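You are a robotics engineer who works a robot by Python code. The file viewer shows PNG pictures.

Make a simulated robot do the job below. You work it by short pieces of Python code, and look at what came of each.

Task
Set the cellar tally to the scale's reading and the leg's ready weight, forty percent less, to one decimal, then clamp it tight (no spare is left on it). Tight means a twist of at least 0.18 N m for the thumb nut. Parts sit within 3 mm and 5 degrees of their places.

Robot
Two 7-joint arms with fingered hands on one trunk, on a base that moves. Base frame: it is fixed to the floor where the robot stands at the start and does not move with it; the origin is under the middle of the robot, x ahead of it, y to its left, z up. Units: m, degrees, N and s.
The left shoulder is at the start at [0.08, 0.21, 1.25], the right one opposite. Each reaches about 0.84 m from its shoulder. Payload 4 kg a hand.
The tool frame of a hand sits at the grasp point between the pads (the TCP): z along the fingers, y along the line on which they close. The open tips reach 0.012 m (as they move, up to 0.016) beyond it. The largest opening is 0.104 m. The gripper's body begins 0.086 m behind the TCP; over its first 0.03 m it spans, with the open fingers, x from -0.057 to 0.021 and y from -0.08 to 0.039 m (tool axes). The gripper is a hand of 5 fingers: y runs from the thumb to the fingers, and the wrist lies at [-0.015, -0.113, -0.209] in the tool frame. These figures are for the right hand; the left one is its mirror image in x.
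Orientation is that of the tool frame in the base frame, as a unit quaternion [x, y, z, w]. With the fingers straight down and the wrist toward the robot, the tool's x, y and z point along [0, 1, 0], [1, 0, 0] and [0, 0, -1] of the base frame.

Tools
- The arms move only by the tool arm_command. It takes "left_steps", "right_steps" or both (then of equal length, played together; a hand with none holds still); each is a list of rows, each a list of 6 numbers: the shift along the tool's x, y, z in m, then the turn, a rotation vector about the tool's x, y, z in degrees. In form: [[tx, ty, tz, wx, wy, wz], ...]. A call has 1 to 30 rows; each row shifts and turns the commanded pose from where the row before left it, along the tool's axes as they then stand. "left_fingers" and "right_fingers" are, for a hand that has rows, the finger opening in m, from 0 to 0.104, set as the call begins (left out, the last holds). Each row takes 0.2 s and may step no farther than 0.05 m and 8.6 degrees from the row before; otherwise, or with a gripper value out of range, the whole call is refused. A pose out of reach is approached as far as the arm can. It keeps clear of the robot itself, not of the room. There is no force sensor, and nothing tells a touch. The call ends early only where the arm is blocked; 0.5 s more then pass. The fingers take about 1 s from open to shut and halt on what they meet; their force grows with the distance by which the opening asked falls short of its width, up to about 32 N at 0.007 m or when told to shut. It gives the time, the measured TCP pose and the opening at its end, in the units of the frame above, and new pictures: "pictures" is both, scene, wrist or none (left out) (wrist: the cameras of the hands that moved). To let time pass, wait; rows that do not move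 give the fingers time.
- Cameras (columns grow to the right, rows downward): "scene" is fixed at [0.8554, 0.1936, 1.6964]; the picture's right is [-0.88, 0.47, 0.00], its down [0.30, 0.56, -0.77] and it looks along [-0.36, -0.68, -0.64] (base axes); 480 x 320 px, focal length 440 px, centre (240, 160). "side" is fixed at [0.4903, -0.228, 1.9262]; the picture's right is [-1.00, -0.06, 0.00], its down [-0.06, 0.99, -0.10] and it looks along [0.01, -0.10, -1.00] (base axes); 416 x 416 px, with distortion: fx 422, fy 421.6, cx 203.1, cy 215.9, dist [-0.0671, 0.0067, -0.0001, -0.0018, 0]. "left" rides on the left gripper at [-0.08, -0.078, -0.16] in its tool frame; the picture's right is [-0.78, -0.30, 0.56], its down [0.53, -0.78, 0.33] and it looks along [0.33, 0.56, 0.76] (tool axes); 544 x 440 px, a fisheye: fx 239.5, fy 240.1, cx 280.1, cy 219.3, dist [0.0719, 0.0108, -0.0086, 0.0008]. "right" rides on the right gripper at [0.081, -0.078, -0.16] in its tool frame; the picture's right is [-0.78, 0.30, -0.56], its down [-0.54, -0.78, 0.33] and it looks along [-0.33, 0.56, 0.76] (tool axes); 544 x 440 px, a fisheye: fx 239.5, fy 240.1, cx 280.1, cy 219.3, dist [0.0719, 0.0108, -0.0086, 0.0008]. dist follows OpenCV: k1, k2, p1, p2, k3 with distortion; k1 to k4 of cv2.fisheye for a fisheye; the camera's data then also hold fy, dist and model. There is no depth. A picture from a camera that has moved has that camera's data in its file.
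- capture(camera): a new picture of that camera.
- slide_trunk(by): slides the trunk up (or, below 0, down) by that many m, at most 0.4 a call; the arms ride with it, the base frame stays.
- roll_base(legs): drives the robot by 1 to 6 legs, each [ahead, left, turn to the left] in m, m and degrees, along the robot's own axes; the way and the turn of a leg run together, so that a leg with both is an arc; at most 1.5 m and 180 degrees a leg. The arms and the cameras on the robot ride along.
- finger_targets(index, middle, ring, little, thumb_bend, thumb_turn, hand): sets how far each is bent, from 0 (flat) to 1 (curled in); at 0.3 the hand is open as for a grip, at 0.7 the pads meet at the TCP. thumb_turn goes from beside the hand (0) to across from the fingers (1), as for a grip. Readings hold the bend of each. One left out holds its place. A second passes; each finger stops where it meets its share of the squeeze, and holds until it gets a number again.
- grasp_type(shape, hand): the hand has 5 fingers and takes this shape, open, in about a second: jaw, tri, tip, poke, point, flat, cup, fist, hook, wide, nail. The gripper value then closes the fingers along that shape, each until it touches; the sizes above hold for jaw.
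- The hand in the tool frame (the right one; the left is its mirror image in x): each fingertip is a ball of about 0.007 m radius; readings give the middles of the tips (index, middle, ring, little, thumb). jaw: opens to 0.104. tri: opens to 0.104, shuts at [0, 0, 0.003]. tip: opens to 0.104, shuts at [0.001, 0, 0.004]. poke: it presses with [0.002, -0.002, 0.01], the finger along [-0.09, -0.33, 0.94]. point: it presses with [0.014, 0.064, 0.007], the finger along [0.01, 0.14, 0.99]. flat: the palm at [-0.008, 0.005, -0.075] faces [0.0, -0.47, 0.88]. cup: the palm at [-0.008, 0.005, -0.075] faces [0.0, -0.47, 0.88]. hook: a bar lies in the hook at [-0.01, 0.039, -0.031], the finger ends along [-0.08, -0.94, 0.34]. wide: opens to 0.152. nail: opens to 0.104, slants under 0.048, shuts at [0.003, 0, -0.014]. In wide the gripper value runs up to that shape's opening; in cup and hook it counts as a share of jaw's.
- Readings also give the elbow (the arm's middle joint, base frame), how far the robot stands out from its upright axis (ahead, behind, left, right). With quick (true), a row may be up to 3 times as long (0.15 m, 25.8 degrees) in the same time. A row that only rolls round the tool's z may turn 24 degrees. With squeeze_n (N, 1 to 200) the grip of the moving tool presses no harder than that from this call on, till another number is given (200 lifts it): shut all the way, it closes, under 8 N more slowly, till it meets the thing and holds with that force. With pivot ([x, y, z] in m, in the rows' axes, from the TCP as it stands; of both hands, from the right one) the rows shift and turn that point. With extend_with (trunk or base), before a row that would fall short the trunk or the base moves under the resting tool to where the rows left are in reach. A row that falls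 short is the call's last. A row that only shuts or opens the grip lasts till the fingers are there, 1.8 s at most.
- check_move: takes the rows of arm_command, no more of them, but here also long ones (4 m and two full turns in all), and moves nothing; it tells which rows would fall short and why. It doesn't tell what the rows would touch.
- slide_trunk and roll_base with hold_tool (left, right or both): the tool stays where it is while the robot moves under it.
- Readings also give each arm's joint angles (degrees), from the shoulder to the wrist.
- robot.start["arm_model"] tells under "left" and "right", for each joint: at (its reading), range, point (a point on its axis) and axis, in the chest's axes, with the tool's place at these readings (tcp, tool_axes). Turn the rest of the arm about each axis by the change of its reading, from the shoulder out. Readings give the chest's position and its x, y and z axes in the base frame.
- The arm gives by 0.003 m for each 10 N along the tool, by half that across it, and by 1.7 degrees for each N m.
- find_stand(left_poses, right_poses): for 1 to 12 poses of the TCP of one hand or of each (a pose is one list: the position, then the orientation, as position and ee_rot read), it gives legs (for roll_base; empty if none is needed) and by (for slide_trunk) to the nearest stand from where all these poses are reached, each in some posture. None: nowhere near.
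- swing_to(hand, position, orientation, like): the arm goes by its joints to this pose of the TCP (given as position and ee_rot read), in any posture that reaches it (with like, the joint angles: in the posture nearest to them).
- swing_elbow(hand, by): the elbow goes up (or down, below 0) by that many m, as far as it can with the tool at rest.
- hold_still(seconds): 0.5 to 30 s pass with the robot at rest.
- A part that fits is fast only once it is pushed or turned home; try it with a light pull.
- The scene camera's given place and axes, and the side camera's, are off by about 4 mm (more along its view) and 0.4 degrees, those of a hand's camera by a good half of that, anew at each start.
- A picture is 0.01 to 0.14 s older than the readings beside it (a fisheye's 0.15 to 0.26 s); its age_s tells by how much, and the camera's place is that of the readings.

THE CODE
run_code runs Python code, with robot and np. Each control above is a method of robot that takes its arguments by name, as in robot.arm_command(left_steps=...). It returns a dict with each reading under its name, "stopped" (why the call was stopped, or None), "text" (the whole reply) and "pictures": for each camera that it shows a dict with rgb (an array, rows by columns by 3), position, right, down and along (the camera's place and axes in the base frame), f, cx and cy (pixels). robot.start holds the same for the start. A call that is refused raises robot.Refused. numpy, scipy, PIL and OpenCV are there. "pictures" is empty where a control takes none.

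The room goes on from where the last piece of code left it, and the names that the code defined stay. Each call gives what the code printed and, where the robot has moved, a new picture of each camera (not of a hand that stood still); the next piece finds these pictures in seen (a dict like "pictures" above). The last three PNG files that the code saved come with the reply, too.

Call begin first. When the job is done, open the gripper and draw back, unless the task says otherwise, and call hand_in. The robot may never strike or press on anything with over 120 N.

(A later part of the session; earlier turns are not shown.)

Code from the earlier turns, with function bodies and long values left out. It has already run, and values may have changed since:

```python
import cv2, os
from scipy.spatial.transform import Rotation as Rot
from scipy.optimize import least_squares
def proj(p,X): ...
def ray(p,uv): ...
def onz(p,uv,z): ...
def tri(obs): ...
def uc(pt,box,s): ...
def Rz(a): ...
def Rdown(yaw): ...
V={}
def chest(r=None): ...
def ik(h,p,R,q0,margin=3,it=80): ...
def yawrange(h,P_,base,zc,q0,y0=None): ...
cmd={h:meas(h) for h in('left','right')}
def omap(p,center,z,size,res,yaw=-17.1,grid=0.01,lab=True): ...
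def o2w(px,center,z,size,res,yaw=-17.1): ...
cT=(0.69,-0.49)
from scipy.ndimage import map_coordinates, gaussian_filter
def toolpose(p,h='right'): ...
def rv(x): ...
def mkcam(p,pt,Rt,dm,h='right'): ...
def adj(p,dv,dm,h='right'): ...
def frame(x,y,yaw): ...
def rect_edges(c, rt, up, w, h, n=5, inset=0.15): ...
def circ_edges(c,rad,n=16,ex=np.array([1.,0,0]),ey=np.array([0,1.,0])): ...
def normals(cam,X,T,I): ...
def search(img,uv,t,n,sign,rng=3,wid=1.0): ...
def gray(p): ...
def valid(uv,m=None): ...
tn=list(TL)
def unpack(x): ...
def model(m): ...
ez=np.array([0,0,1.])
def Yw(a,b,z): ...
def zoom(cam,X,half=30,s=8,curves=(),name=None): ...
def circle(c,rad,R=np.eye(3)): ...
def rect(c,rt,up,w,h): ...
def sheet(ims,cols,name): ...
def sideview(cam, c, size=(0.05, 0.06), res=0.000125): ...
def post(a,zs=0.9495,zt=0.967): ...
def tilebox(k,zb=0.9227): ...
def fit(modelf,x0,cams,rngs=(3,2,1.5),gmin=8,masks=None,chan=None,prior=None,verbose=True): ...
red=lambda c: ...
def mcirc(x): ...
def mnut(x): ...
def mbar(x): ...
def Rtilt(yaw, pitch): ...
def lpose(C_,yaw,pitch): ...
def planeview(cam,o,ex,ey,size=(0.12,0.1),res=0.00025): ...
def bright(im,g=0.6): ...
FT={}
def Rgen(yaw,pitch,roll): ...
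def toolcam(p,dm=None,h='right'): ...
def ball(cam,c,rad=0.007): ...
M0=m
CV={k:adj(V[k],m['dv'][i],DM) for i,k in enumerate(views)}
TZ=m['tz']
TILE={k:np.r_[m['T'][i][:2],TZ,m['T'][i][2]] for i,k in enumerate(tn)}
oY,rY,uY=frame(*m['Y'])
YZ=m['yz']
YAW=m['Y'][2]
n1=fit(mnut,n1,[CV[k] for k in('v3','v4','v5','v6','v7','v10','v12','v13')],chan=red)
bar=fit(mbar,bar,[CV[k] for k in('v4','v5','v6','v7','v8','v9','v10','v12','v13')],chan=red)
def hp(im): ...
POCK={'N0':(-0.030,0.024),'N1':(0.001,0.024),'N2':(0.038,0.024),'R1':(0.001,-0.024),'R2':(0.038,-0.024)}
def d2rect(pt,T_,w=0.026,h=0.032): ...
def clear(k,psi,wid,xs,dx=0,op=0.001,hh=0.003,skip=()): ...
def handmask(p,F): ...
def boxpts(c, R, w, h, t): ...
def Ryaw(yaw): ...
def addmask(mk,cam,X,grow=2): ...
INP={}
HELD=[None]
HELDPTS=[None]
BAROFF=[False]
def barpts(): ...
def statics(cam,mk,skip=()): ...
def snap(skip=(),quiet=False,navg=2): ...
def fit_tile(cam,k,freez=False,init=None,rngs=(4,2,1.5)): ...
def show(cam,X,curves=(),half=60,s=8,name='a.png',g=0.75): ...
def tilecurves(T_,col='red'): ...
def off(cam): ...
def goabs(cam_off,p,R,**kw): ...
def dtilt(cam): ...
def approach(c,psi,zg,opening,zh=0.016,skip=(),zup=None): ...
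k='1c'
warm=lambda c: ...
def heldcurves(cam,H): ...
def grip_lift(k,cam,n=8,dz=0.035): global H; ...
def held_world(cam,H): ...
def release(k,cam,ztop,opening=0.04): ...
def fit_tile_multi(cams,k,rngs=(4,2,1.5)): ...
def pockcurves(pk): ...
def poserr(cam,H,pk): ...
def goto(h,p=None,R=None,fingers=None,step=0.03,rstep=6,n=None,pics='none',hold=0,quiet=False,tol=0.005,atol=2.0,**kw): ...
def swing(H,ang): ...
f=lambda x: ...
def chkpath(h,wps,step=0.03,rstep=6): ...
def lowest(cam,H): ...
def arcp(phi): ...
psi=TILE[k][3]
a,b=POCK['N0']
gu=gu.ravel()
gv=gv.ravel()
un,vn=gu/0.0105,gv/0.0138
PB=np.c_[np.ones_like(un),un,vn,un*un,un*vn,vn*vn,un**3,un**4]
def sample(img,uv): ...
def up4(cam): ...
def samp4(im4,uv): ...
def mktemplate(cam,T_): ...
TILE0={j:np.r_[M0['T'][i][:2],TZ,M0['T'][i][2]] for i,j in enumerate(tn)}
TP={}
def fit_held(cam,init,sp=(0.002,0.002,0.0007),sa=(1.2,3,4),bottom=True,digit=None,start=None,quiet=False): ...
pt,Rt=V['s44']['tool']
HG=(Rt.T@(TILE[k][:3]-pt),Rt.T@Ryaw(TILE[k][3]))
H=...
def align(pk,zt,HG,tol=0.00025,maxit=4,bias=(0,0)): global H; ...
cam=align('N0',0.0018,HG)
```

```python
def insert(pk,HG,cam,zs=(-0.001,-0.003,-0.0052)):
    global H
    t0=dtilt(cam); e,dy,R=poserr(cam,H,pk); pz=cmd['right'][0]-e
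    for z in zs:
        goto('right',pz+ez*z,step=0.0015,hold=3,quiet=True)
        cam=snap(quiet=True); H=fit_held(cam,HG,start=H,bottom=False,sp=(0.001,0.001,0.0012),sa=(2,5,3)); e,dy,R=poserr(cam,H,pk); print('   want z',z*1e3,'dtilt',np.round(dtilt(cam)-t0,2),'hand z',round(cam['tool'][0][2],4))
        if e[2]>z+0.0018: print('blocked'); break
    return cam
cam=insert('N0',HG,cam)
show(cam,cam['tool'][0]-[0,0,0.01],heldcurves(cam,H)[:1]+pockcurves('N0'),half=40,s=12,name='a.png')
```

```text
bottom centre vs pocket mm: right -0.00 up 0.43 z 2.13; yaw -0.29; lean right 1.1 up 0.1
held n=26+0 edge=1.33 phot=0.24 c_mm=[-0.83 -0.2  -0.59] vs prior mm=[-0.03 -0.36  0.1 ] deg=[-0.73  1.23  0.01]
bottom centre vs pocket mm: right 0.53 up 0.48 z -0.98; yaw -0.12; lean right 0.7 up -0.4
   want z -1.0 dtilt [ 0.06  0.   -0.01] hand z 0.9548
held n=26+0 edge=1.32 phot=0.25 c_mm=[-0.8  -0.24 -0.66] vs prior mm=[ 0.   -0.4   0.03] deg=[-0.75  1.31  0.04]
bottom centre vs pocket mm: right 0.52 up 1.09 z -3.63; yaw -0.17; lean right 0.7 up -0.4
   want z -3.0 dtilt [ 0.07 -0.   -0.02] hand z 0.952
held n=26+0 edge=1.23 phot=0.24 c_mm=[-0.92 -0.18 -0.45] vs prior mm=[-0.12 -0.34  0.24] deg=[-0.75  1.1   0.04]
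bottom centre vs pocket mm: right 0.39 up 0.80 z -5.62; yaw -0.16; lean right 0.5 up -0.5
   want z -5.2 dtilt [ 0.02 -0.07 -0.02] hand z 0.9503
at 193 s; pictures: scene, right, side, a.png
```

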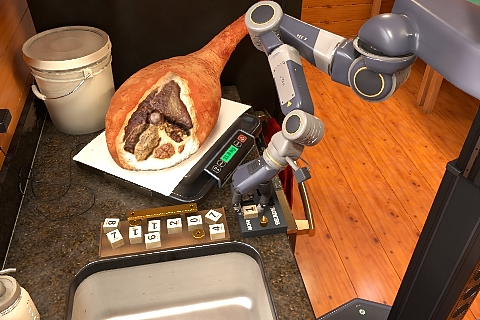

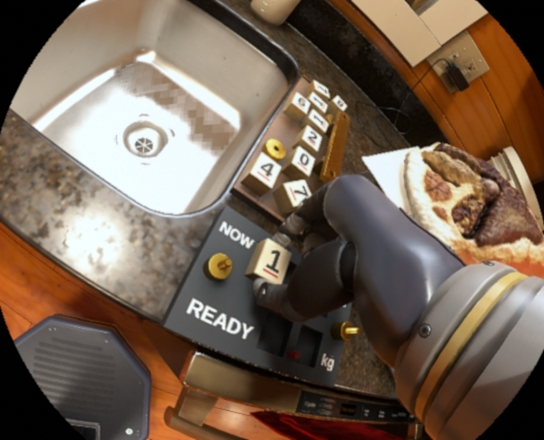

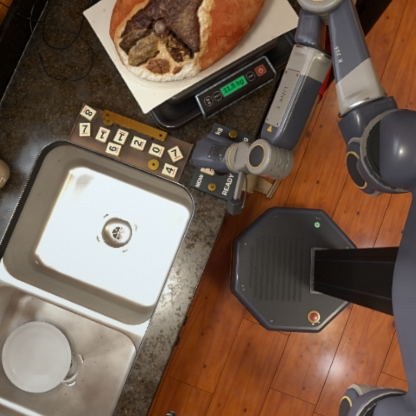

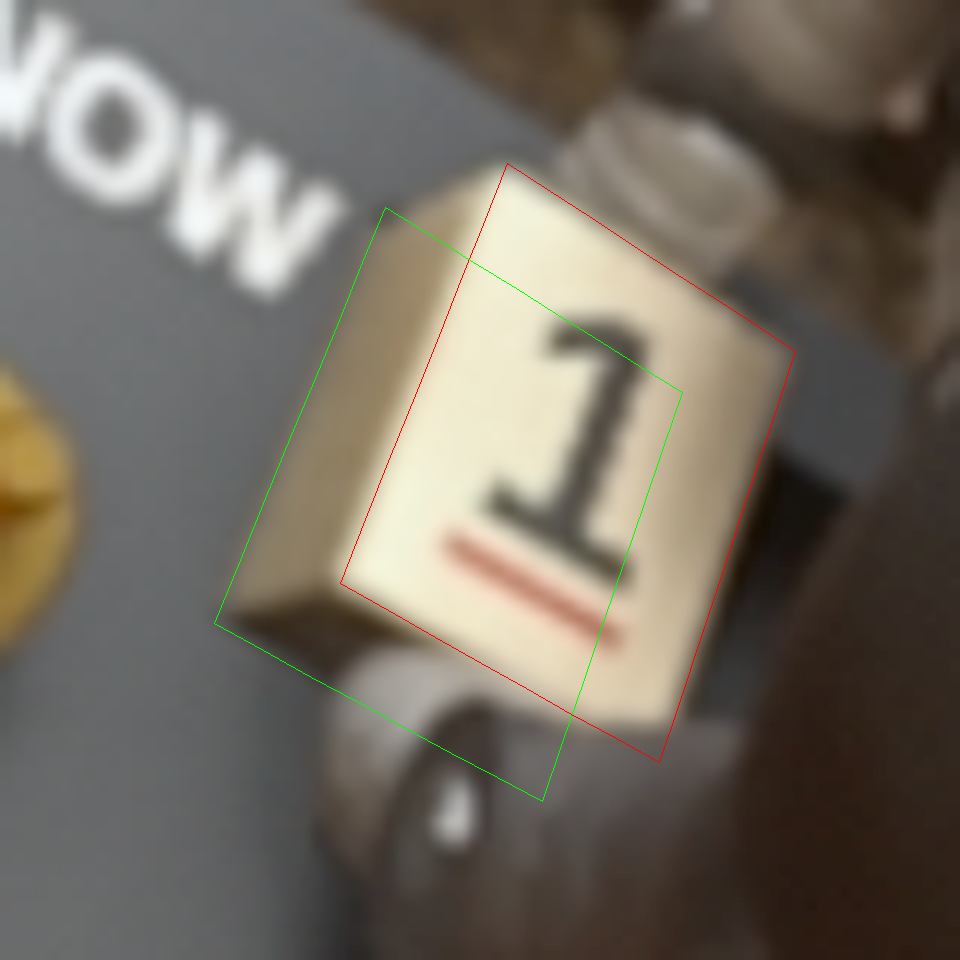

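```python
def seat_release(k,pk,opening=0.038,dz=-0.0007):
    goto('right',cmd['right'][0]+[0,0,dz],hold=2,quiet=True)
    a,b=POCK[pk]; TILE[k]=np.r_[Yw(a,b,0)[:2],0.9505,YAW]; INP[pk]=k
    goto('right',fingers=opening,hold=4,quiet=True); HELD[0]=None; HELDPTS[0]=None
    goto('right',cmd['right'][0]+[0,0,0.045],step=0.008,hold=3,quiet=True); c1=snap(skip=(k,))
    goto('right',Yw(a+0.045,b-0.01,1.0),-55,step=0.015,hold=3,quiet=True); c2=snap(skip=(k,))
    T_=fit_tile_multi([c1,c2],k,(3,2,1.5)); TILE[k]=T_; e=T_[:3]-Yw(a,b,YZ)
    print(f"{k} in {pk}: right {e@rY*1e3:.2f} up {e@uY*1e3:.2f} top above plate {e[2]*1e3:.2f} yaw {T_[3]-YAW:.2f}")
    sheet([show(c,T_[:3],tilecurves(T_)+pockcurves(pk),half=55,s=5,name=None) for c in(c1,c2)],2,'a.png')
seat_release(k,'N0')
```

```text
s56 n=205 med=0.42 vis-cmd mm=[ 0.13 -1.03 -0.45] deg=[-0.26  0.25  0.04] dv=[-0.3  0.2 -1.3]
s57 n=248 med=0.34 vis-cmd mm=[ 0.76 -1.17  1.31] deg=[-0.11  0.06  0.5 ] dv=[-2.   0.  -0.1]
n 67 med px 0.096 out 0 [  0.4891  -0.4304   0.9513 -17.7441]
1c in N0: right -0.32 up -0.03 top above plate 14.93 yaw 0.41
at 200 s; pictures: scene, right, side, a.png
```

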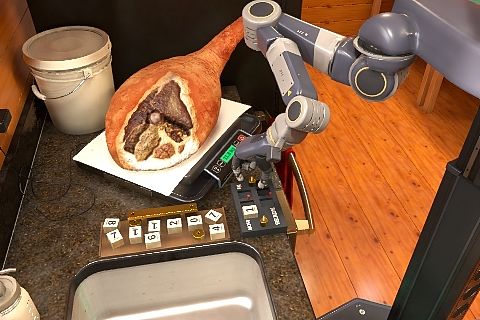

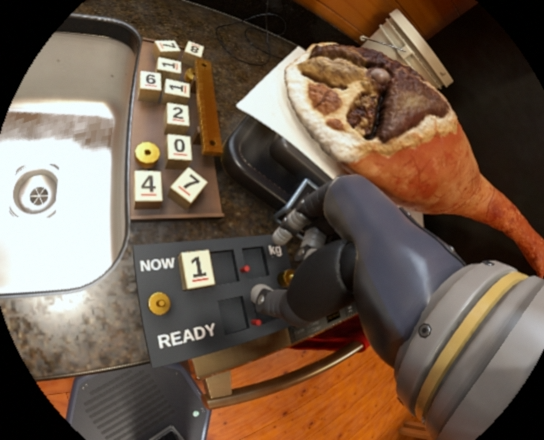

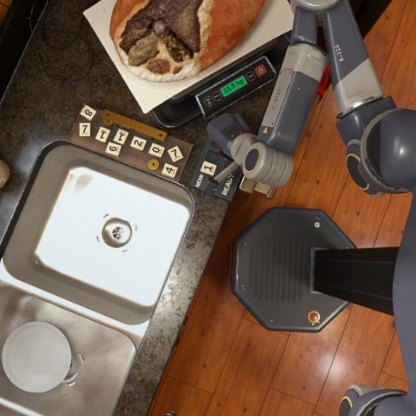

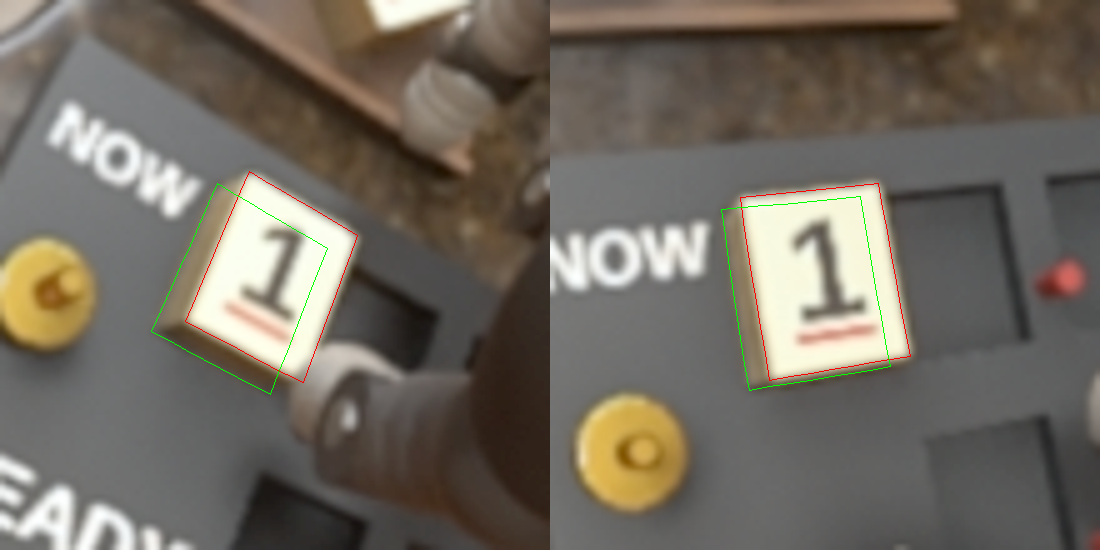

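```python
def digits(yi,yt):
    I_=[(np.array([0,yi,.004]),.007),(np.array([0,yi+.0076,-.008]),.0075),(np.array([0,yi+.0145,-.034]),.0085)]
    T_=[(np.array([0,-yt,.0033]),.0077),(np.array([0,-yt-.0145,-.0157]),.0085),(np.array([0,-yt-.018,-.055]),.011)]
    return I_,T_
c_=V['r_tip0.036']; tc=toolcam(c_); F=FT[('tip',0.036)]
I_,T_=digits(F[0][1],-F[4][1])
bright(zoom(tc,[0,0,-0.005],60,8,[(ball(tc,a,b),'red') for a,b in I_+T_])[0]).save('a.png')
def sdbox(Q,c,R,w,h,t):
    L=np.abs((Q-(c-R[:,2]*t/2))@R)-np.array([w,h,t])/2; return np.linalg.norm(np.maximum(L,0),axis=1)+np.minimum(L.max(1),0)
n2=np.r_[o2w((273,297),cT,0.942,(0.13,0.31),0.00033)[:2],0.9342,0.013,0.003]
n2=fit(mnut,np.r_[onz(CV['v9'],uc((487,712),(60,60),3),0.9342),0.013,0.003],[CV['v9']],chan=red,rngs=(1.5,),prior=lambda x:(x[2:]-[0.9342,0.013,0.003])/1e-5)
def clearance(p,R,opening,skip=()):
    out=[]
    for nm,ch in zip(('index','thumb'),digits(opening/2+0.007,opening/2+0.0072)):
        s=np.linspace(0,1,15)[:,None]; Q=np.vstack([ch[j][0]*(1-s)+ch[j+1][0]*s for j in range(2)])@R.T+p; rad=np.concatenate([(ch[j][1]*(1-s)+ch[j+1][1]*s).ravel() for j in range(2)])
        d={j:(sdbox(Q,T_[:3],Ryaw(T_[3]),.026,.032,.02)-rad).min() for j,T_ in TILE.items() if j not in skip}
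        if not BAROFF[0]: d['bar']=(sdbox(Q,np.array(bar[:3]),Ryaw(bar[3]),.0225,.16,.005)-rad).min()
        for j,n_ in(('n1',n1),('n2',n2)): d[j]=(np.hypot(np.maximum(np.linalg.norm(Q[:,:2]-n_[:2],axis=1)-.013,0),np.maximum(Q[:,2]-n_[2],0))-rad).min()
        out.append((nm,[(j,round(float(v)*1e3,1)) for j,v in sorted(d.items(),key=lambda t:t[1])[:2]]))
    return out
for dx in(0,0.003,0.005,0.007):
    R=Rdown(TILE['8'][3]-180); print('8',dx,clearance(np.r_[TILE['8'][:2],0.9415]+R[:,0]*dx,R,0.035,('8',)))
for j in('1a','1b'):
  for dx in(-0.003,0,0.003,0.006):
    R=Rdown(TILE[j][3]-90); print(j,dx,clearance(np.r_[TILE[j][:2],0.942]+R[:,0]*dx,R,0.028,(j,)))
R=Rdown(TILE['7'][3]); print('7',clearance(np.r_[TILE['7'][:2],0.942],R,0.035,('7',)))
```

```text
n 28 med px 0.283 out 5 [ 0.7371 -0.5377  0.9342  0.013   0.003 ]
8 0 [('index', [('7f', 32.3), ('n2', 55.6)]), ('thumb', [('bar', -3.2), ('n2', 6.4)])]
8 0.003 [('index', [('7f', 29.9), ('n2', 56.1)]), ('thumb', [('bar', -0.3), ('n2', 7.6)])]
8 0.005 [('index', [('7f', 28.3), ('n2', 56.4)]), ('thumb', [('bar', 1.6), ('7f', 7.0)])]
8 0.007 [('index', [('7f', 26.7), ('n2', 56.9)]), ('thumb', [('bar', 3.6), ('7f', 5.2)])]
1a -0.003 [('index', [('7f', 0.9), ('8', 16.1)]), ('thumb', [('1b', -3.5), ('6', 6.1)])]
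1a 0 [('index', [('7f', -0.1), ('8', 18.5)]), ('thumb', [('1b', -3.6), ('6', 3.1)])]
1a 0.003 [('index', [('7f', -1.1), ('8', 21.0)]), ('thumb', [('1b', -3.7), ('6', 0.1)])]
1a 0.006 [('index', [('7f', -2.1), ('8', 23.7)]), ('thumb', [('1b', -3.4), ('6', -2.9)])]
1b -0.003 [('index', [('1a', -1.9), ('bar', 11.9)]), ('thumb', [('2', -4.1), ('bar', 13.7)])]
1b 0 [('index', [('1a', -2.1), ('bar', 14.9)]), ('thumb', [('2', -3.9), ('6', 14.9)])]
1b 0.003 [('index', [('1a', -2.2), ('6', 13.0)]), ('thumb', [('2', -3.8), ('6', 12.3)])]
1b 0.006 [('index', [('1a', -2.3), ('6', 10.1)]), ('thumb', [('2', -3.7), ('6', 9.8)])]
7 [('index', [('bar', 3.5), ('0', 7.8)]), ('thumb', [('4', 2.5), ('1c', 33.6)])]
at 200 s; pictures: a.png
```

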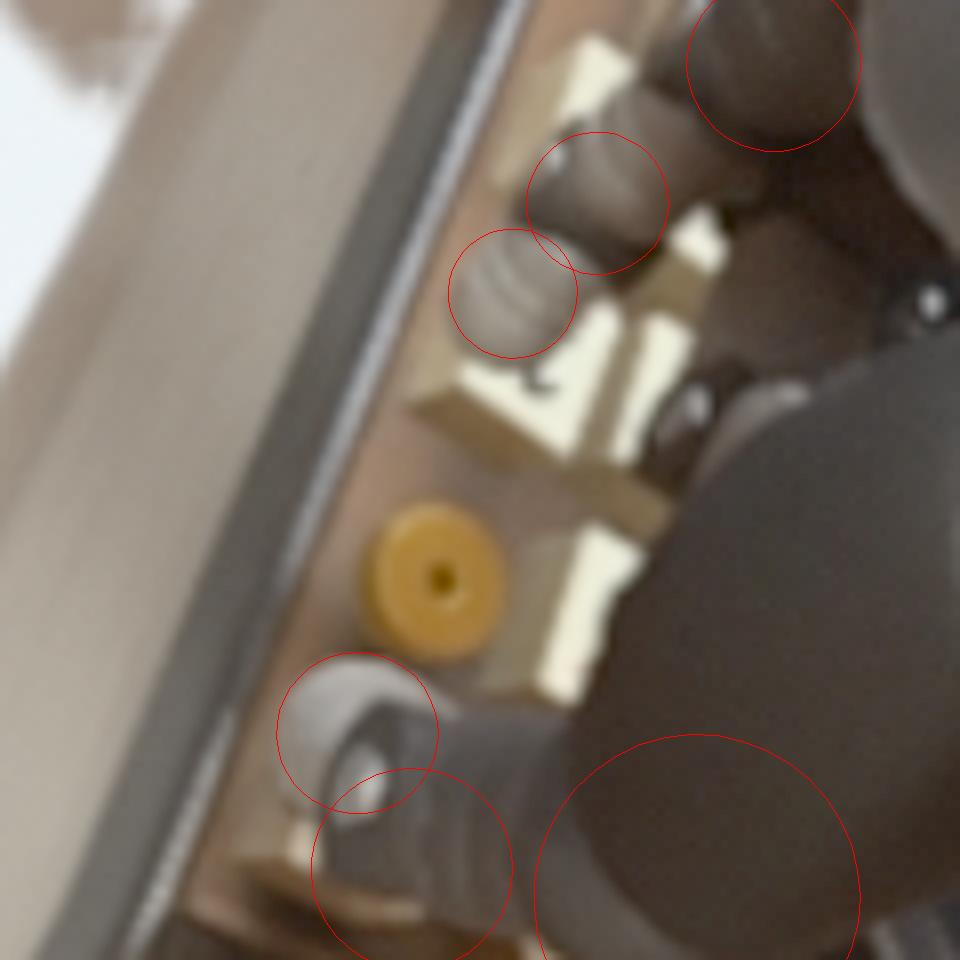

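```python
c_=V['r_tip0.036']; tc=toolcam(c_); im,(x0,y0)=zoom(tc,[0,0,-0.005],60,8)
cl=V['l_tip0.036']; pt,Rt=toolpose(c_); Cl=Rt.T@(cl['position']-pt); print('left cam in tool',Cl)
def lray(u,v): return np.array([0,(240-u)*0.00025+0.0017,(v-180)*0.00025-0.025])
for nm,l,rr in[('thumb IP rivet',(408,217),(362,780)),('index DIP rivet',(113,248),(553,157)),('thumb ball',(350,298),(355,730)),('index ball',(148,298),(513,293))]:
    Xl=lray(*l); d1=Xl-(Cl+[0,0.0017,0]); d1/=np.linalg.norm(d1); d2=ray(tc,uc(rr,(x0,y0),8))
    A_=np.c_[d1,-d2]; s_=np.linalg.lstsq(A_,tc['position']-Xl,rcond=None)[0]; print(nm,np.round((Xl+s_[0]*d1)*1e3,1),np.round((tc['position']+s_[1]*d2)*1e3,1))
print(F)
```

```text
left cam in tool [ 0.1917  0.0014 -0.0169]
thumb IP rivet [  8.5 -38.4 -15.8] [  7.8 -35.6 -16.9]
index DIP rivet [ 7.2 32.3 -8.3] [ 7.4 34.  -9.5]
thumb ball [ -0.  -25.8   4.5] [ -0.1 -25.3   4.3]
index ball [ 0.  24.7  4.5] [ 0.1 25.8  3.8]
[[0.0011, 0.0258, 0.0042], [-0.0087, -0.0039, -0.0471], [-0.0247, -0.0071, -0.0554], [-0.0362, -0.0081, -0.0627], [-0.0011, -0.0258, 0.0033]]
at 200 s; pictures: none, as the robot has not moved
```

```python
def digits(yi,yt):
    I_=[(np.array([0,yi,.004]),.007),(np.array([0,yi+.0076,-.008]),.0075),(np.array([0,yi+.0145,-.034]),.0085)]
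    T_=[(np.array([0,-yt,.0033]),.0077),(np.array([0,-yt-.0115,-.016]),.0085),(np.array([0,-yt-.016,-.055]),.011)]
    return I_,T_
k='8'; psi=TILE[k][3]-180; R=Rdown(psi); c8=np.r_[TILE[k][:2],0.9412]+R[:,0]*0.0048
print(clearance(c8,R,0.036,(k,)))
r=goto('right',[0.56,-0.46,1.02],-35,quiet=True)
r=goto('right',[*c8[:2],1.01],psi,fingers=0.044,step=0.025); print(r['right_elbow'])
cam=approach(c8,psi,0.9412,0.036)
show(cam,TILE[k][:3],tilecurves(TILE[k])+tilecurves(TILE['7f']),name='a.png')
```

```text
[('index', [('7f', 28.7), ('n2', 56.9)]), ('thumb', [('bar', 1.8), ('7f', 7.4)])]
right t=203.5 p=[ 0.7886 -0.5483  1.0103] yaw=-29.1 tilt=0.3 gap=0.0428 err_mm=[0.1 0.5 0.3] err_deg=[-0.17  0.3  -0.01] q=[43.1, 91.1, -99.3, 62.3, 63.9, -59.7, 58.5] stop=None
[0.4037, -0.6201, 1.263]
s58 n=104 med=0.37 vis-cmd mm=[ 0.8  -1.06  0.5 ] deg=[-0.34  0.03  0.46] dv=[ 0.5  0.5 -0.8]
s59 n=100 med=0.64 vis-cmd mm=[ 1.74 -1.54  0.17] deg=[-0.19 -0.18  0.47] dv=[-0.  -1.3 -0.7]
s60 n=99 med=0.65 vis-cmd mm=[ 2.07 -0.7  -0.35] deg=[-0.21 -0.23  0.48] dv=[-0.6  0.7  0.1]
tool [ 0.7898 -0.5484  0.9403] want [ 0.7885 -0.5488  0.9412] tilt change [ 0.12 -0.26  0.01] gap 0.038
at 208 s; pictures: scene, right, side, a.png
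```

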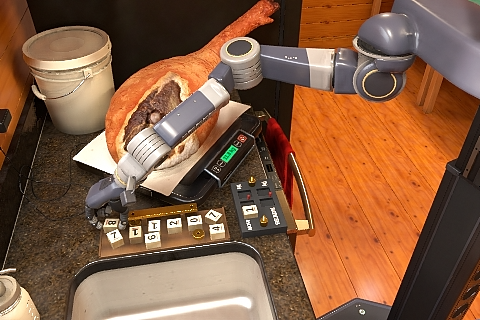

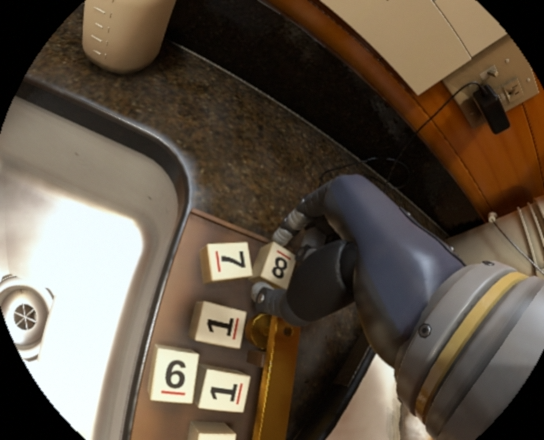

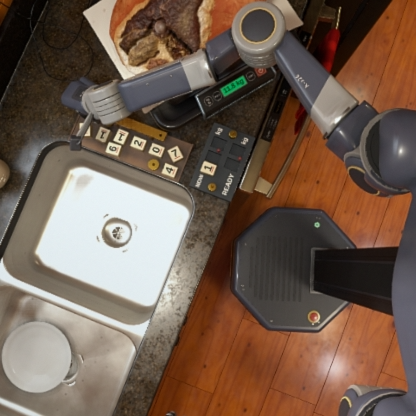

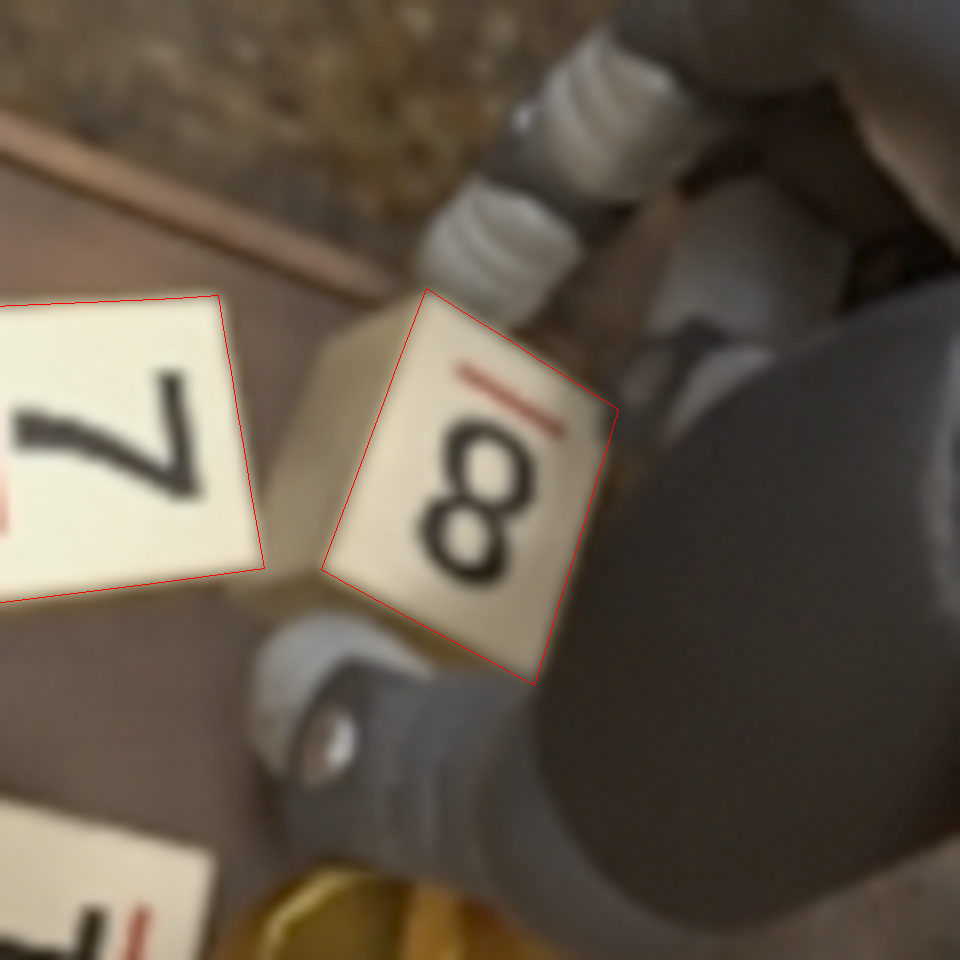

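```python
def grip_lift(k,cam,n=8,dz=0.035):
    global H,HG
    r=goto('right',fingers=0.0,squeeze_n=n,hold=5,quiet=True); print('gap',r['right_finger_gap'],r['right_fingertips'][0],r['right_fingertips'][4])
    pt,Rt=cam['tool']; HG=(Rt.T@(TILE[k][:3]-pt),Rt.T@Ryaw(TILE[k][3])); HELD[0]=k; HELDPTS[0]=boxpts(*HG,.026,.032,.02)
    goto('right',cmd['right'][0]+[0,0,0.008],step=0.004,quiet=True)
    r=goto('right',cmd['right'][0]+[0,0,dz-0.008],step=0.01,hold=3)
    c3=snap(); H=fit_held(c3,HG,bottom=False); HELDPTS[0]=boxpts(*H,.026,.032,.02)
    assert r['right_finger_gap']>0.018
    return c3
cam=grip_lift(k,cam,dz=0.07)
show(cam,cam['tool'][0]-[0,0,0.005],heldcurves(cam,H),name='a.png',half=45)
S2=Yw(-0.150,-0.008,0.9345)
r=goto('right',[0.60,-0.42,1.01],0,step=0.025,quiet=True)
r=goto('right',[*S2[:2],1.0],60,step=0.02,quiet=True)
r=goto('right',[*S2[:2],0.99],122,step=0.02,hold=1); print(r['right_elbow'])
r=goto('right',[*S2[:2],0.945],122,step=0.012,hold=3)
cam=snap(); H=fit_held(cam,HG,start=H); print(lowest(cam,H))
show(cam,cam['tool'][0]-[0,0,0.005],heldcurves(cam,H),name='b.png',half=70,s=6)
```

```text
gap 0.0287 [0.0002, 0.0198, 0.0038] [-0.0003, -0.0215, 0.0027]
right t=212.7 p=[ 0.7885 -0.5489  1.0114] yaw=-29.2 tilt=0.0 gap=0.0282 err_mm=[ 0.8 -1.2  0.7] err_deg=[-0.34  0.03  0.35] q=[43.3, 91.0, -99.4, 62.4, 64.0, -59.2, 58.7] stop=None
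s61 n=100 med=0.34 vis-cmd mm=[ 0.87 -0.51  0.83] deg=[-0.22 -0.15  0.46] dv=[-0.5 -0.4 -0.4]
held n=16+0 edge=0.54 phot=0.54 c_mm=[-5.73 -0.93 -1.95] vs prior mm=[-0. -0.  0.] deg=[0. 0. 0.]
right t=220.7 p=[ 0.4959 -0.3077  0.9899] yaw=122.3 tilt=0.3 gap=0.0296 err_mm=[-0.1 -1.  -0.1] err_deg=[-0.25  0.05  0.27] q=[47.6, 83.8, -94.8, 96.0, 119.3, -76.9, -78.9] stop=None
[0.3856, -0.6327, 1.2177]
right t=222.1 p=[ 0.4975 -0.3083  0.9459] yaw=122.3 tilt=0.3 gap=0.0296 err_mm=[ 1.5 -1.6  0.9] err_deg=[-0.28  0.16  0.27] q=[47.2, 79.5, -100.0, 93.8, 115.7, -73.1, -82.3] stop=None
s62 n=110 med=0.43 vis-cmd mm=[-1.96 -2.73  0.  ] deg=[-0.43  0.25  0.35] dv=[-1.3  0.5 -0.8]
held n=16+10 edge=0.67 phot=1.42 c_mm=[-5.73 -0.93 -1.95] vs prior mm=[-0. -0.  0.] deg=[0. 0. 0.]
(array([[ 0.5019, -0.2869,  0.9268],
       [ 0.4799, -0.3008,  0.9269]]), np.float64(0.4506322425765331))
at 222 s; pictures: scene, right, side, a.png, b.png
```

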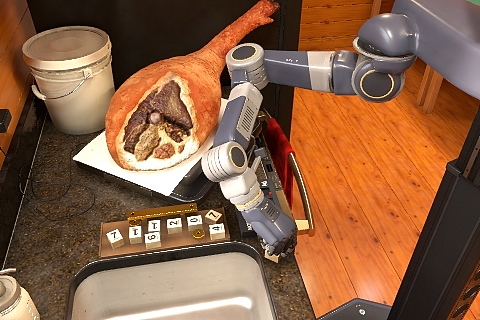

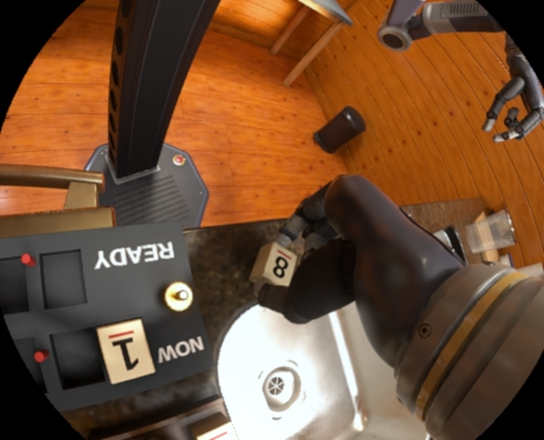

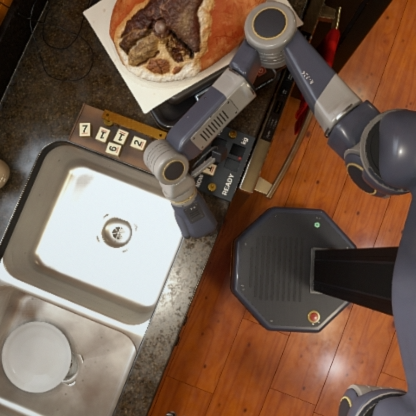

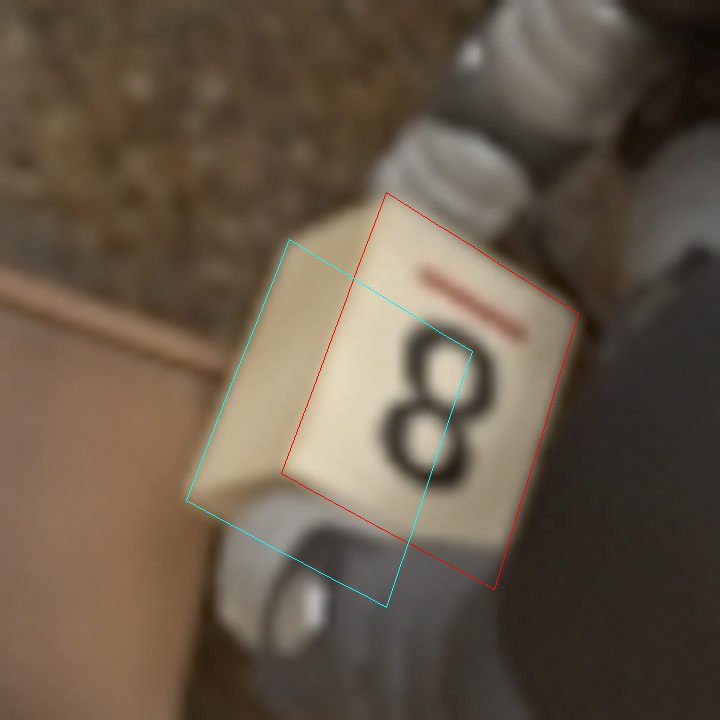

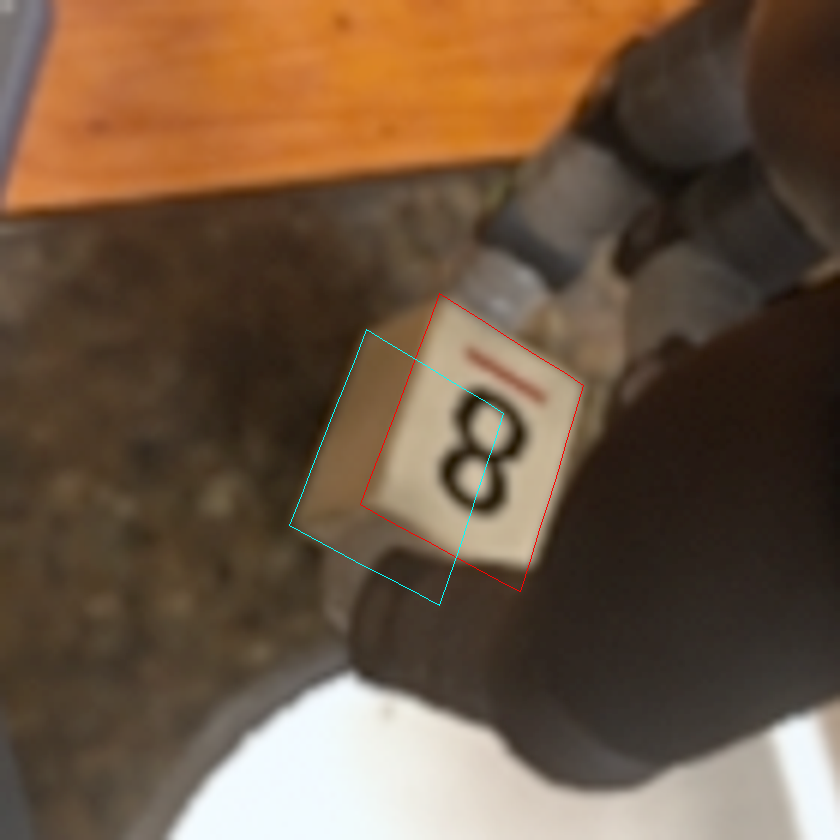

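```python
import scipy.optimize as so
def least_squares(f,x0,**kw):
    x0=np.array(x0,float); s=so.least_squares(lambda d:f(x0+d),np.zeros_like(x0),**kw); s.x=s.x+x0; return s
H=fit_held(cam,HG,sa=(1.2,8,4)); lo,tl=lowest(cam,H); print(lo,tl)
def setdown(k,cam,zs=0.9145,sa=(1.2,8,4)):
    global H
    c,R,_=held_world(cam,H); dz=c[2]-0.02-zs
    goto('right',cmd['right'][0]-[0,0,dz-0.003],step=0.004,quiet=True)
    goto('right',cmd['right'][0]-[0,0,0.003+0.0008],step=0.0015,hold=3,quiet=True)
    cam=snap(); H=fit_held(cam,HG,start=H,bottom=False,sa=sa,sp=(0.002,0.002,0.001)); print(lowest(cam,H))
    return release(k,cam,0.9345)
c1=setdown(k,cam)
r=goto('right',[*TILE[k][:2],0.985],step=0.015,quiet=True)
r=goto('right',[*TILE[k][:2],0.985],30,hold=2); c2=snap(skip=(k,))
psi=(TILE[k][3]+180)%360-180; print(psi)
r=goto('right',[*TILE[k][:2],0.97],psi,hold=3); c3=snap(skip=(k,))
TILE[k]=fit_tile_multi([c1,c2,c3],k)
sheet([show(c,TILE[k][:3],tilecurves(TILE[k]),half=40,s=5,name=None) for c in(c1,c2,c3)],3,'a.png')
```

```text
held n=15+10 edge=1.34 phot=0.53 c_mm=[-6.35 -0.18 -2.02] vs prior mm=[-0.62  0.75 -0.06] deg=[ 0.3   0.06 -0.58]
[[ 0.5018 -0.286   0.9267]
 [ 0.48   -0.3001  0.9268]] 0.744790200737927
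s63 n=99 med=0.47 vis-cmd mm=[-1.84 -3.45  0.69] deg=[-0.39  0.16  0.29] dv=[-1.4  0.5 -0.7]
held n=17+0 edge=1.12 phot=0.56 c_mm=[-6.6  -0.04 -1.03] vs prior mm=[-0.88  0.89  0.93] deg=[-0.64  0.39 -0.11]
(array([[ 0.5192, -0.3133,  0.9132],
       [ 0.502 , -0.2862,  0.9134]]), np.float64(0.5501790732241016))
s64 n=119 med=0.36 vis-cmd mm=[-2.58 -2.26  0.16] deg=[-0.37  0.17  0.44] dv=[-0.8  0.8 -0.2]
n 28 med px 0.102 out 0 [  0.4995  -0.3073   0.9345 -58.5363]
moved [-0.27 -0.6  -0.   -0.92]
right t=232.6 p=[ 0.5004 -0.308   0.9852] yaw=30.2 tilt=0.1 gap=0.04 err_mm=[ 0.9 -0.7  0.2] err_deg=[-0.06 -0.1   0.16] q=[58.8, 87.8, -105.5, 130.4, 47.8, -54.7, 54.9] stop=None
s65 n=111 med=0.28 vis-cmd mm=[-1.01 -0.64  0.45] deg=[ 0.13 -0.04  0.21] dv=[ 0.6 -0.   0.3]
-58.536326367449846
right t=236.3 p=[ 0.5004 -0.3087  0.9687] yaw=-58.6 tilt=0.3 gap=0.04 err_mm=[ 0.9 -1.4 -1.3] err_deg=[-0.19 -0.17 -0.03] q=[17.5, 86.2, -104.2, 112.9, 64.8, -112.3, 153.7] stop=None
s66 n=114 med=0.65 vis-cmd mm=[ 0.61 -1.56 -0.95] deg=[-0.12 -0.55  0.24] dv=[0.1 0.1 0.3]
n 79 med px 0.188 out 7 [  0.4998  -0.3077   0.9352 -58.2324]
at 236 s; pictures: scene, right, side, a.png
```

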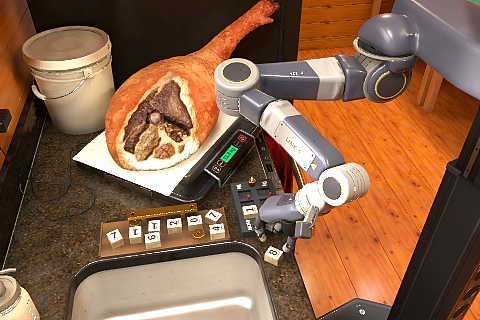

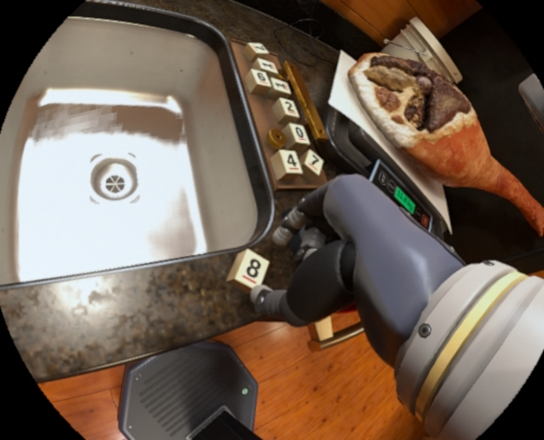

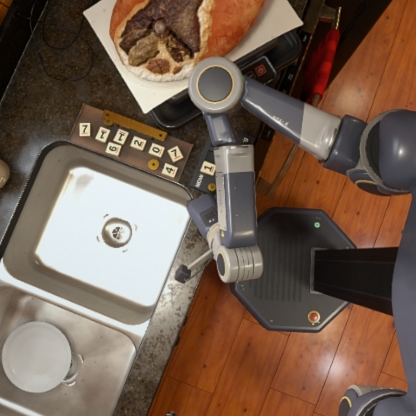

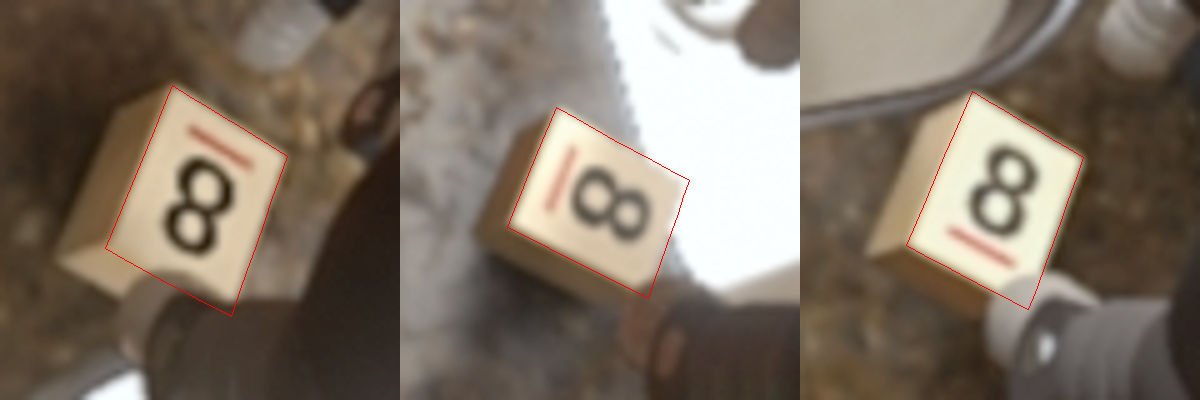

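```python
for nm,o in dict(disp_top=[(CV['v4'],uc((680,365),(60,60),3)),(CV['v5'],uc((565,338),(60,60),3)),(CV['v1'],uc((512,303),(0,0),2))],disp_low=[(CV['v4'],uc((588,490),(60,60),3)),(CV['v5'],uc((546,494),(60,60),3)),(CV['v1'],uc((441,347),(0,0),2))]).items():
    X_,e=tri(o); print(nm,(X_-oY)@rY,(X_-oY)@uY,X_[2],e)
def regrip(k,psi,c3,depth=0.0007):
    TILE[k][2]=0.9345; TILE[k]=fit_tile(c3,k,rngs=(2,1.5))
    cam=approach(TILE[k],psi,0.9345-depth,0.040,skip=(k,),zup=0.96)
    TILE[k]=fit_tile(cam,k,rngs=(2.5,1.5)); pt,Rt=cam['tool']; print('tile in tool mm',np.round(Rt.T@(TILE[k][:3]-pt)*1e3,2))
    return grip_lift(k,cam,dz=0.062)
def carry(pk):
    global H
    a,b=POCK[pk]
    goto('right',None,YAW,rstep=5,quiet=True)
    goto('right',Yw(a,b,0.998),YAW,step=0.015,hold=1)
    goto('right',Yw(a,b,0.978),YAW,step=0.01,hold=3)
    cam=snap(); H=fit_held(cam,HG,start=H); HELDPTS[0]=boxpts(*H,.026,.032,.02); poserr(cam,H,pk); return cam
cam=regrip(k,psi,c3)
cam=carry('N2')
cam=align('N2',0.012,HG,maxit=1)
cam=align('N2',0.0018,HG,maxit=3,bias=(0,-0.0002))
show(cam,cam['tool'][0]-[0,0,0.01],heldcurves(cam,H)+pockcurves('N2'),half=50,s=9,name='a.png')
```

```text
disp_top 0.11826251607617431 0.11422137953693988 0.9644672634532411 [array([ 0.3, -0.4]), array([-0. ,  0.1]), array([-0.3,  0.2])]
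disp_low 0.08995634998777058 0.07989399643294237 0.9197341855327642 [array([0.8, 0.6]), array([-0.8,  0.1]), array([-0. , -0.3])]
n 31 med px 0.091 out 1 [  0.4998  -0.3081   0.9345 -58.3039]
s67 n=127 med=0.66 vis-cmd mm=[ 1.05 -1.6  -0.35] deg=[-0.   -0.42  0.21] dv=[-0.3  2.1 -0.3]
s68 n=129 med=0.64 vis-cmd mm=[ 0.33 -1.85  0.37] deg=[ 0.31 -0.45  0.46] dv=[ 0.4  0.2 -0.3]
s69 n=130 med=0.66 vis-cmd mm=[ 1.09 -2.54  0.13] deg=[ 0.18 -0.42  0.46] dv=[-0.5  0.2  0.3]
tool [ 0.4998 -0.3091  0.9343] want [ 0.4998 -0.3081  0.9338] tilt change [0.18 0.   0.26] gap 0.04
n 33 med px 0.13 out 0 [  0.5     -0.3081   0.9345 -58.426 ]
tile in tool mm [ 0.7  -0.64 -0.22]
gap 0.0277 [-0.0009, 0.0202, 0.004] [0.0005, -0.0219, 0.0026]
right t=245.8 p=[ 0.4991 -0.3073  0.9939] yaw=-58.4 tilt=0.2 gap=0.0277 err_mm=[ 0.4 -0.8 -2.3] err_deg=[-0.07 -0.2   0.32] q=[14.7, 101.5, -109.2, 114.0, 78.4, -101.9, 156.5] stop=None
s70 n=106 med=0.64 vis-cmd mm=[-0.14 -1.66 -1.1 ] deg=[ 0.17 -0.33  0.39] dv=[-0.9  1.3 -1.1]
held n=27+0 edge=1.27 phot=0.30 c_mm=[ 0.24  0.05 -0.43] vs prior mm=[-0.47  0.7  -0.21] deg=[ 0.06 -0.16 -0.14]
right t=252.0 p=[ 0.4702 -0.4983  0.997 ] yaw=-17.7 tilt=0.4 gap=0.0278 err_mm=[ 2.3 -3.  -1. ] err_deg=[-0.29  0.21  0.43] q=[89.7, 102.8, -110.4, 137.6, 43.0, -56.8, 84.5] stop=None
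right t=253.1 p=[ 0.4705 -0.4968  0.9778] yaw=-17.7 tilt=0.3 gap=0.0278 err_mm=[ 2.6 -1.5 -0.2] err_deg=[-0.23  0.12  0.43] q=[88.9, 98.0, -115.1, 136.5, 36.2, -57.9, 85.6] stop=None
s71 n=271 med=0.34 vis-cmd mm=[ 1.7 -1.4 -0.1] deg=[-0.27  0.17  0.46] dv=[-0.6  0.7 -0.3]
held n=28+11 edge=1.34 phot=0.27 c_mm=[ 0.4  -0.04 -0.7 ] vs prior mm=[-0.3   0.61 -0.49] deg=[ 0.03 -0.11 -0.22]
bottom centre vs pocket mm: right 0.57 up 2.03 z 22.27; yaw 0.54; lean right -0.5 up -0.1
held n=28+11 edge=1.37 phot=0.27 c_mm=[ 0.38 -0.02 -0.67] vs prior mm=[-0.32  0.62 -0.45] deg=[ 0.12 -0.16 -0.18]
bottom centre vs pocket mm: right 0.62 up 2.02 z 22.19; yaw 0.50; lean right -0.5 up 0.0
held n=29+11 edge=1.38 phot=0.28 c_mm=[ 0.4  -0.05 -0.71] vs prior mm=[-0.3  0.6 -0.5] deg=[ 0.01 -0.12 -0.27]
bottom centre vs pocket mm: right -0.50 up -0.51 z 12.79; yaw 0.10; lean right -0.5 up -0.0
held n=29+11 edge=1.37 phot=0.27 c_mm=[ 0.48 -0.12 -0.87] vs prior mm=[-0.22  0.53 -0.65] deg=[ 0.2  -0.1  -0.25]
bottom centre vs pocket mm: right -0.59 up -0.64 z 12.97; yaw 0.08; lean right -0.5 up 0.2
held n=27+7 edge=1.20 phot=0.27 c_mm=[ 0.36  0.07 -0.9 ] vs prior mm=[-0.35  0.71 -0.68] deg=[ 0.47  1.16 -0.43]
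bottom centre vs pocket mm: right -0.73 up -0.66 z 1.98; yaw 0.25; lean right 0.7 up 0.4
held n=29+9 edge=1.36 phot=0.27 c_mm=[ 0.19  0.1  -0.56] vs prior mm=[-0.52  0.75 -0.34] deg=[ 0.24  1.74 -0.33]
bottom centre vs pocket mm: right 0.68 up 0.26 z 1.32; yaw -0.31; lean right 1.3 up -0.2
held n=29+7 edge=1.27 phot=0.28 c_mm=[ 0.51 -0.11 -0.94] vs prior mm=[-0.2   0.54 -0.72] deg=[ 0.12 -0.02 -0.27]
bottom centre vs pocket mm: right 0.17 up -0.02 z 1.76; yaw 0.08; lean right -0.6 up -0.2
at 258 s; pictures: scene, right, side, a.png
```

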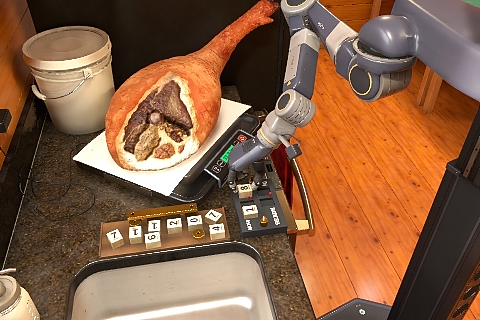

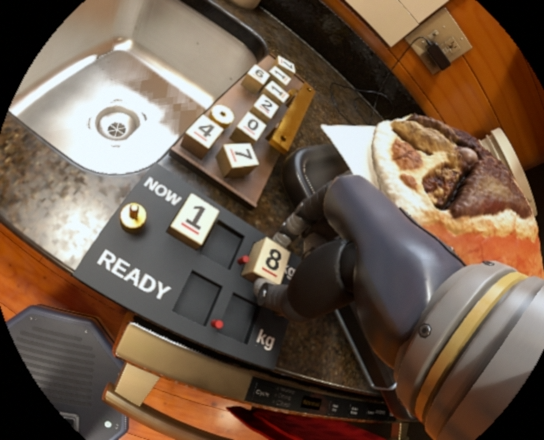

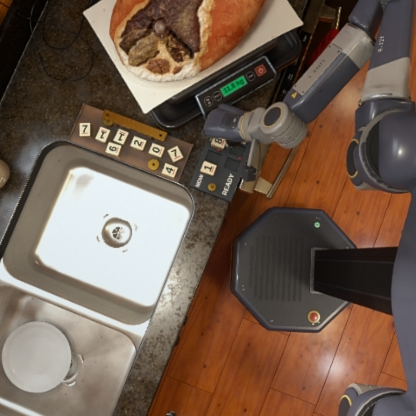

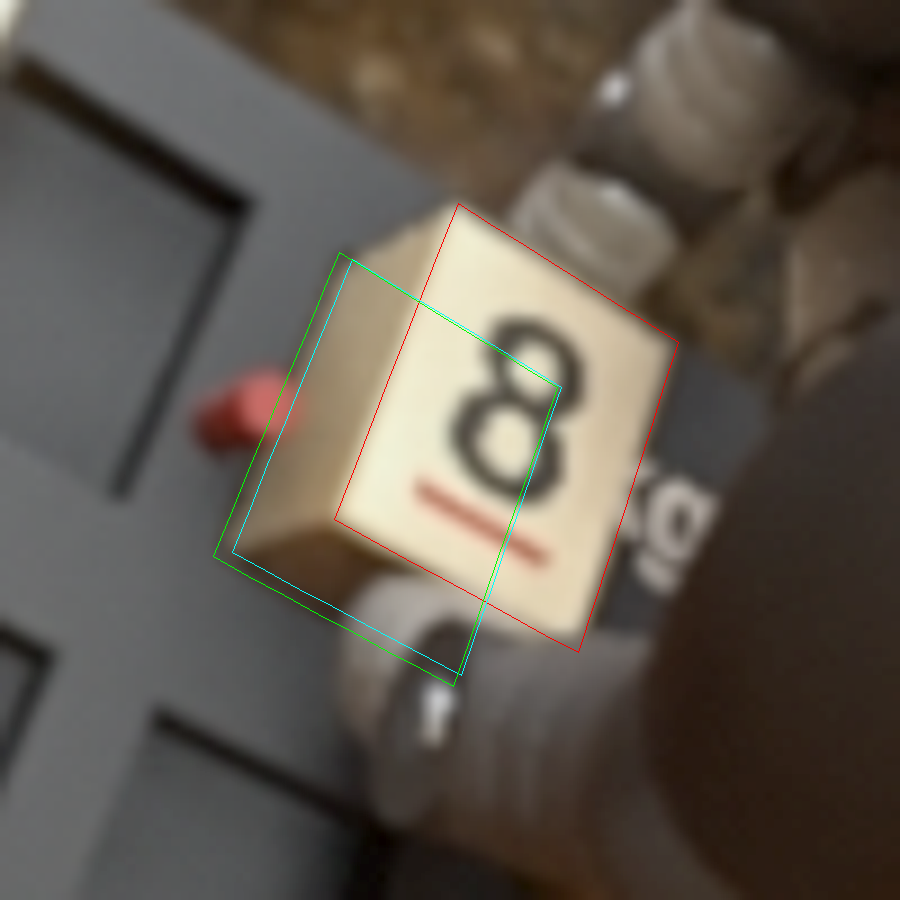

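```python
cam=insert('N2',HG,cam,zs=(-0.002,-0.005))
e,dy,R=poserr(cam,H,'N2')
if e[2]<-0.0038: seat_release(k,'N2',dz=-0.0003)
else: show(cam,cam['tool'][0]-[0,0,0.01],heldcurves(cam,H)+pockcurves('N2'),half=50,s=9,name='a.png')
```

```text
bottom centre vs pocket mm: right 0.17 up -0.02 z 1.76; yaw 0.08; lean right -0.6 up -0.2
held n=29+0 edge=1.27 phot=0.27 c_mm=[ 0.56 -0.17 -1.06] vs prior mm=[-0.14  0.47 -0.84] deg=[ 0.35  0.01 -0.22]
bottom centre vs pocket mm: right -0.25 up 0.02 z -2.43; yaw 0.01; lean right -0.5 up 0.0
   want z -2.0 dtilt [ 0.06  0.02 -0.02] hand z 0.9529
held n=28+0 edge=1.38 phot=0.28 c_mm=[ 0.45 -0.21 -0.92] vs prior mm=[-0.25  0.44 -0.7 ] deg=[ 0.24 -0.11 -0.04]
bottom centre vs pocket mm: right 0.07 up -0.24 z -4.36; yaw -0.18; lean right -0.7 up -0.1
   want z -5.0 dtilt [-0.04  0.01 -0.03] hand z 0.9511
bottom centre vs pocket mm: right 0.07 up -0.24 z -4.36; yaw -0.18; lean right -0.7 up -0.1
s80 n=261 med=0.35 vis-cmd mm=[ 1.4  -0.05  0.05] deg=[-0.48 -0.07  0.49] dv=[-0.8 -0.6 -0.9]
s81 n=285 med=0.33 vis-cmd mm=[ 1.67 -0.98  0.81] deg=[-0.07 -0.1   0.18] dv=[ 0.   0.5 -0.1]
n 67 med px 0.089 out 0 [  0.4676  -0.4947   0.9506 -17.9512]
8 in N2: right -0.53 up -0.51 top above plate 14.25 yaw 0.20
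at 267 s; pictures: scene, right, side, a.png
```

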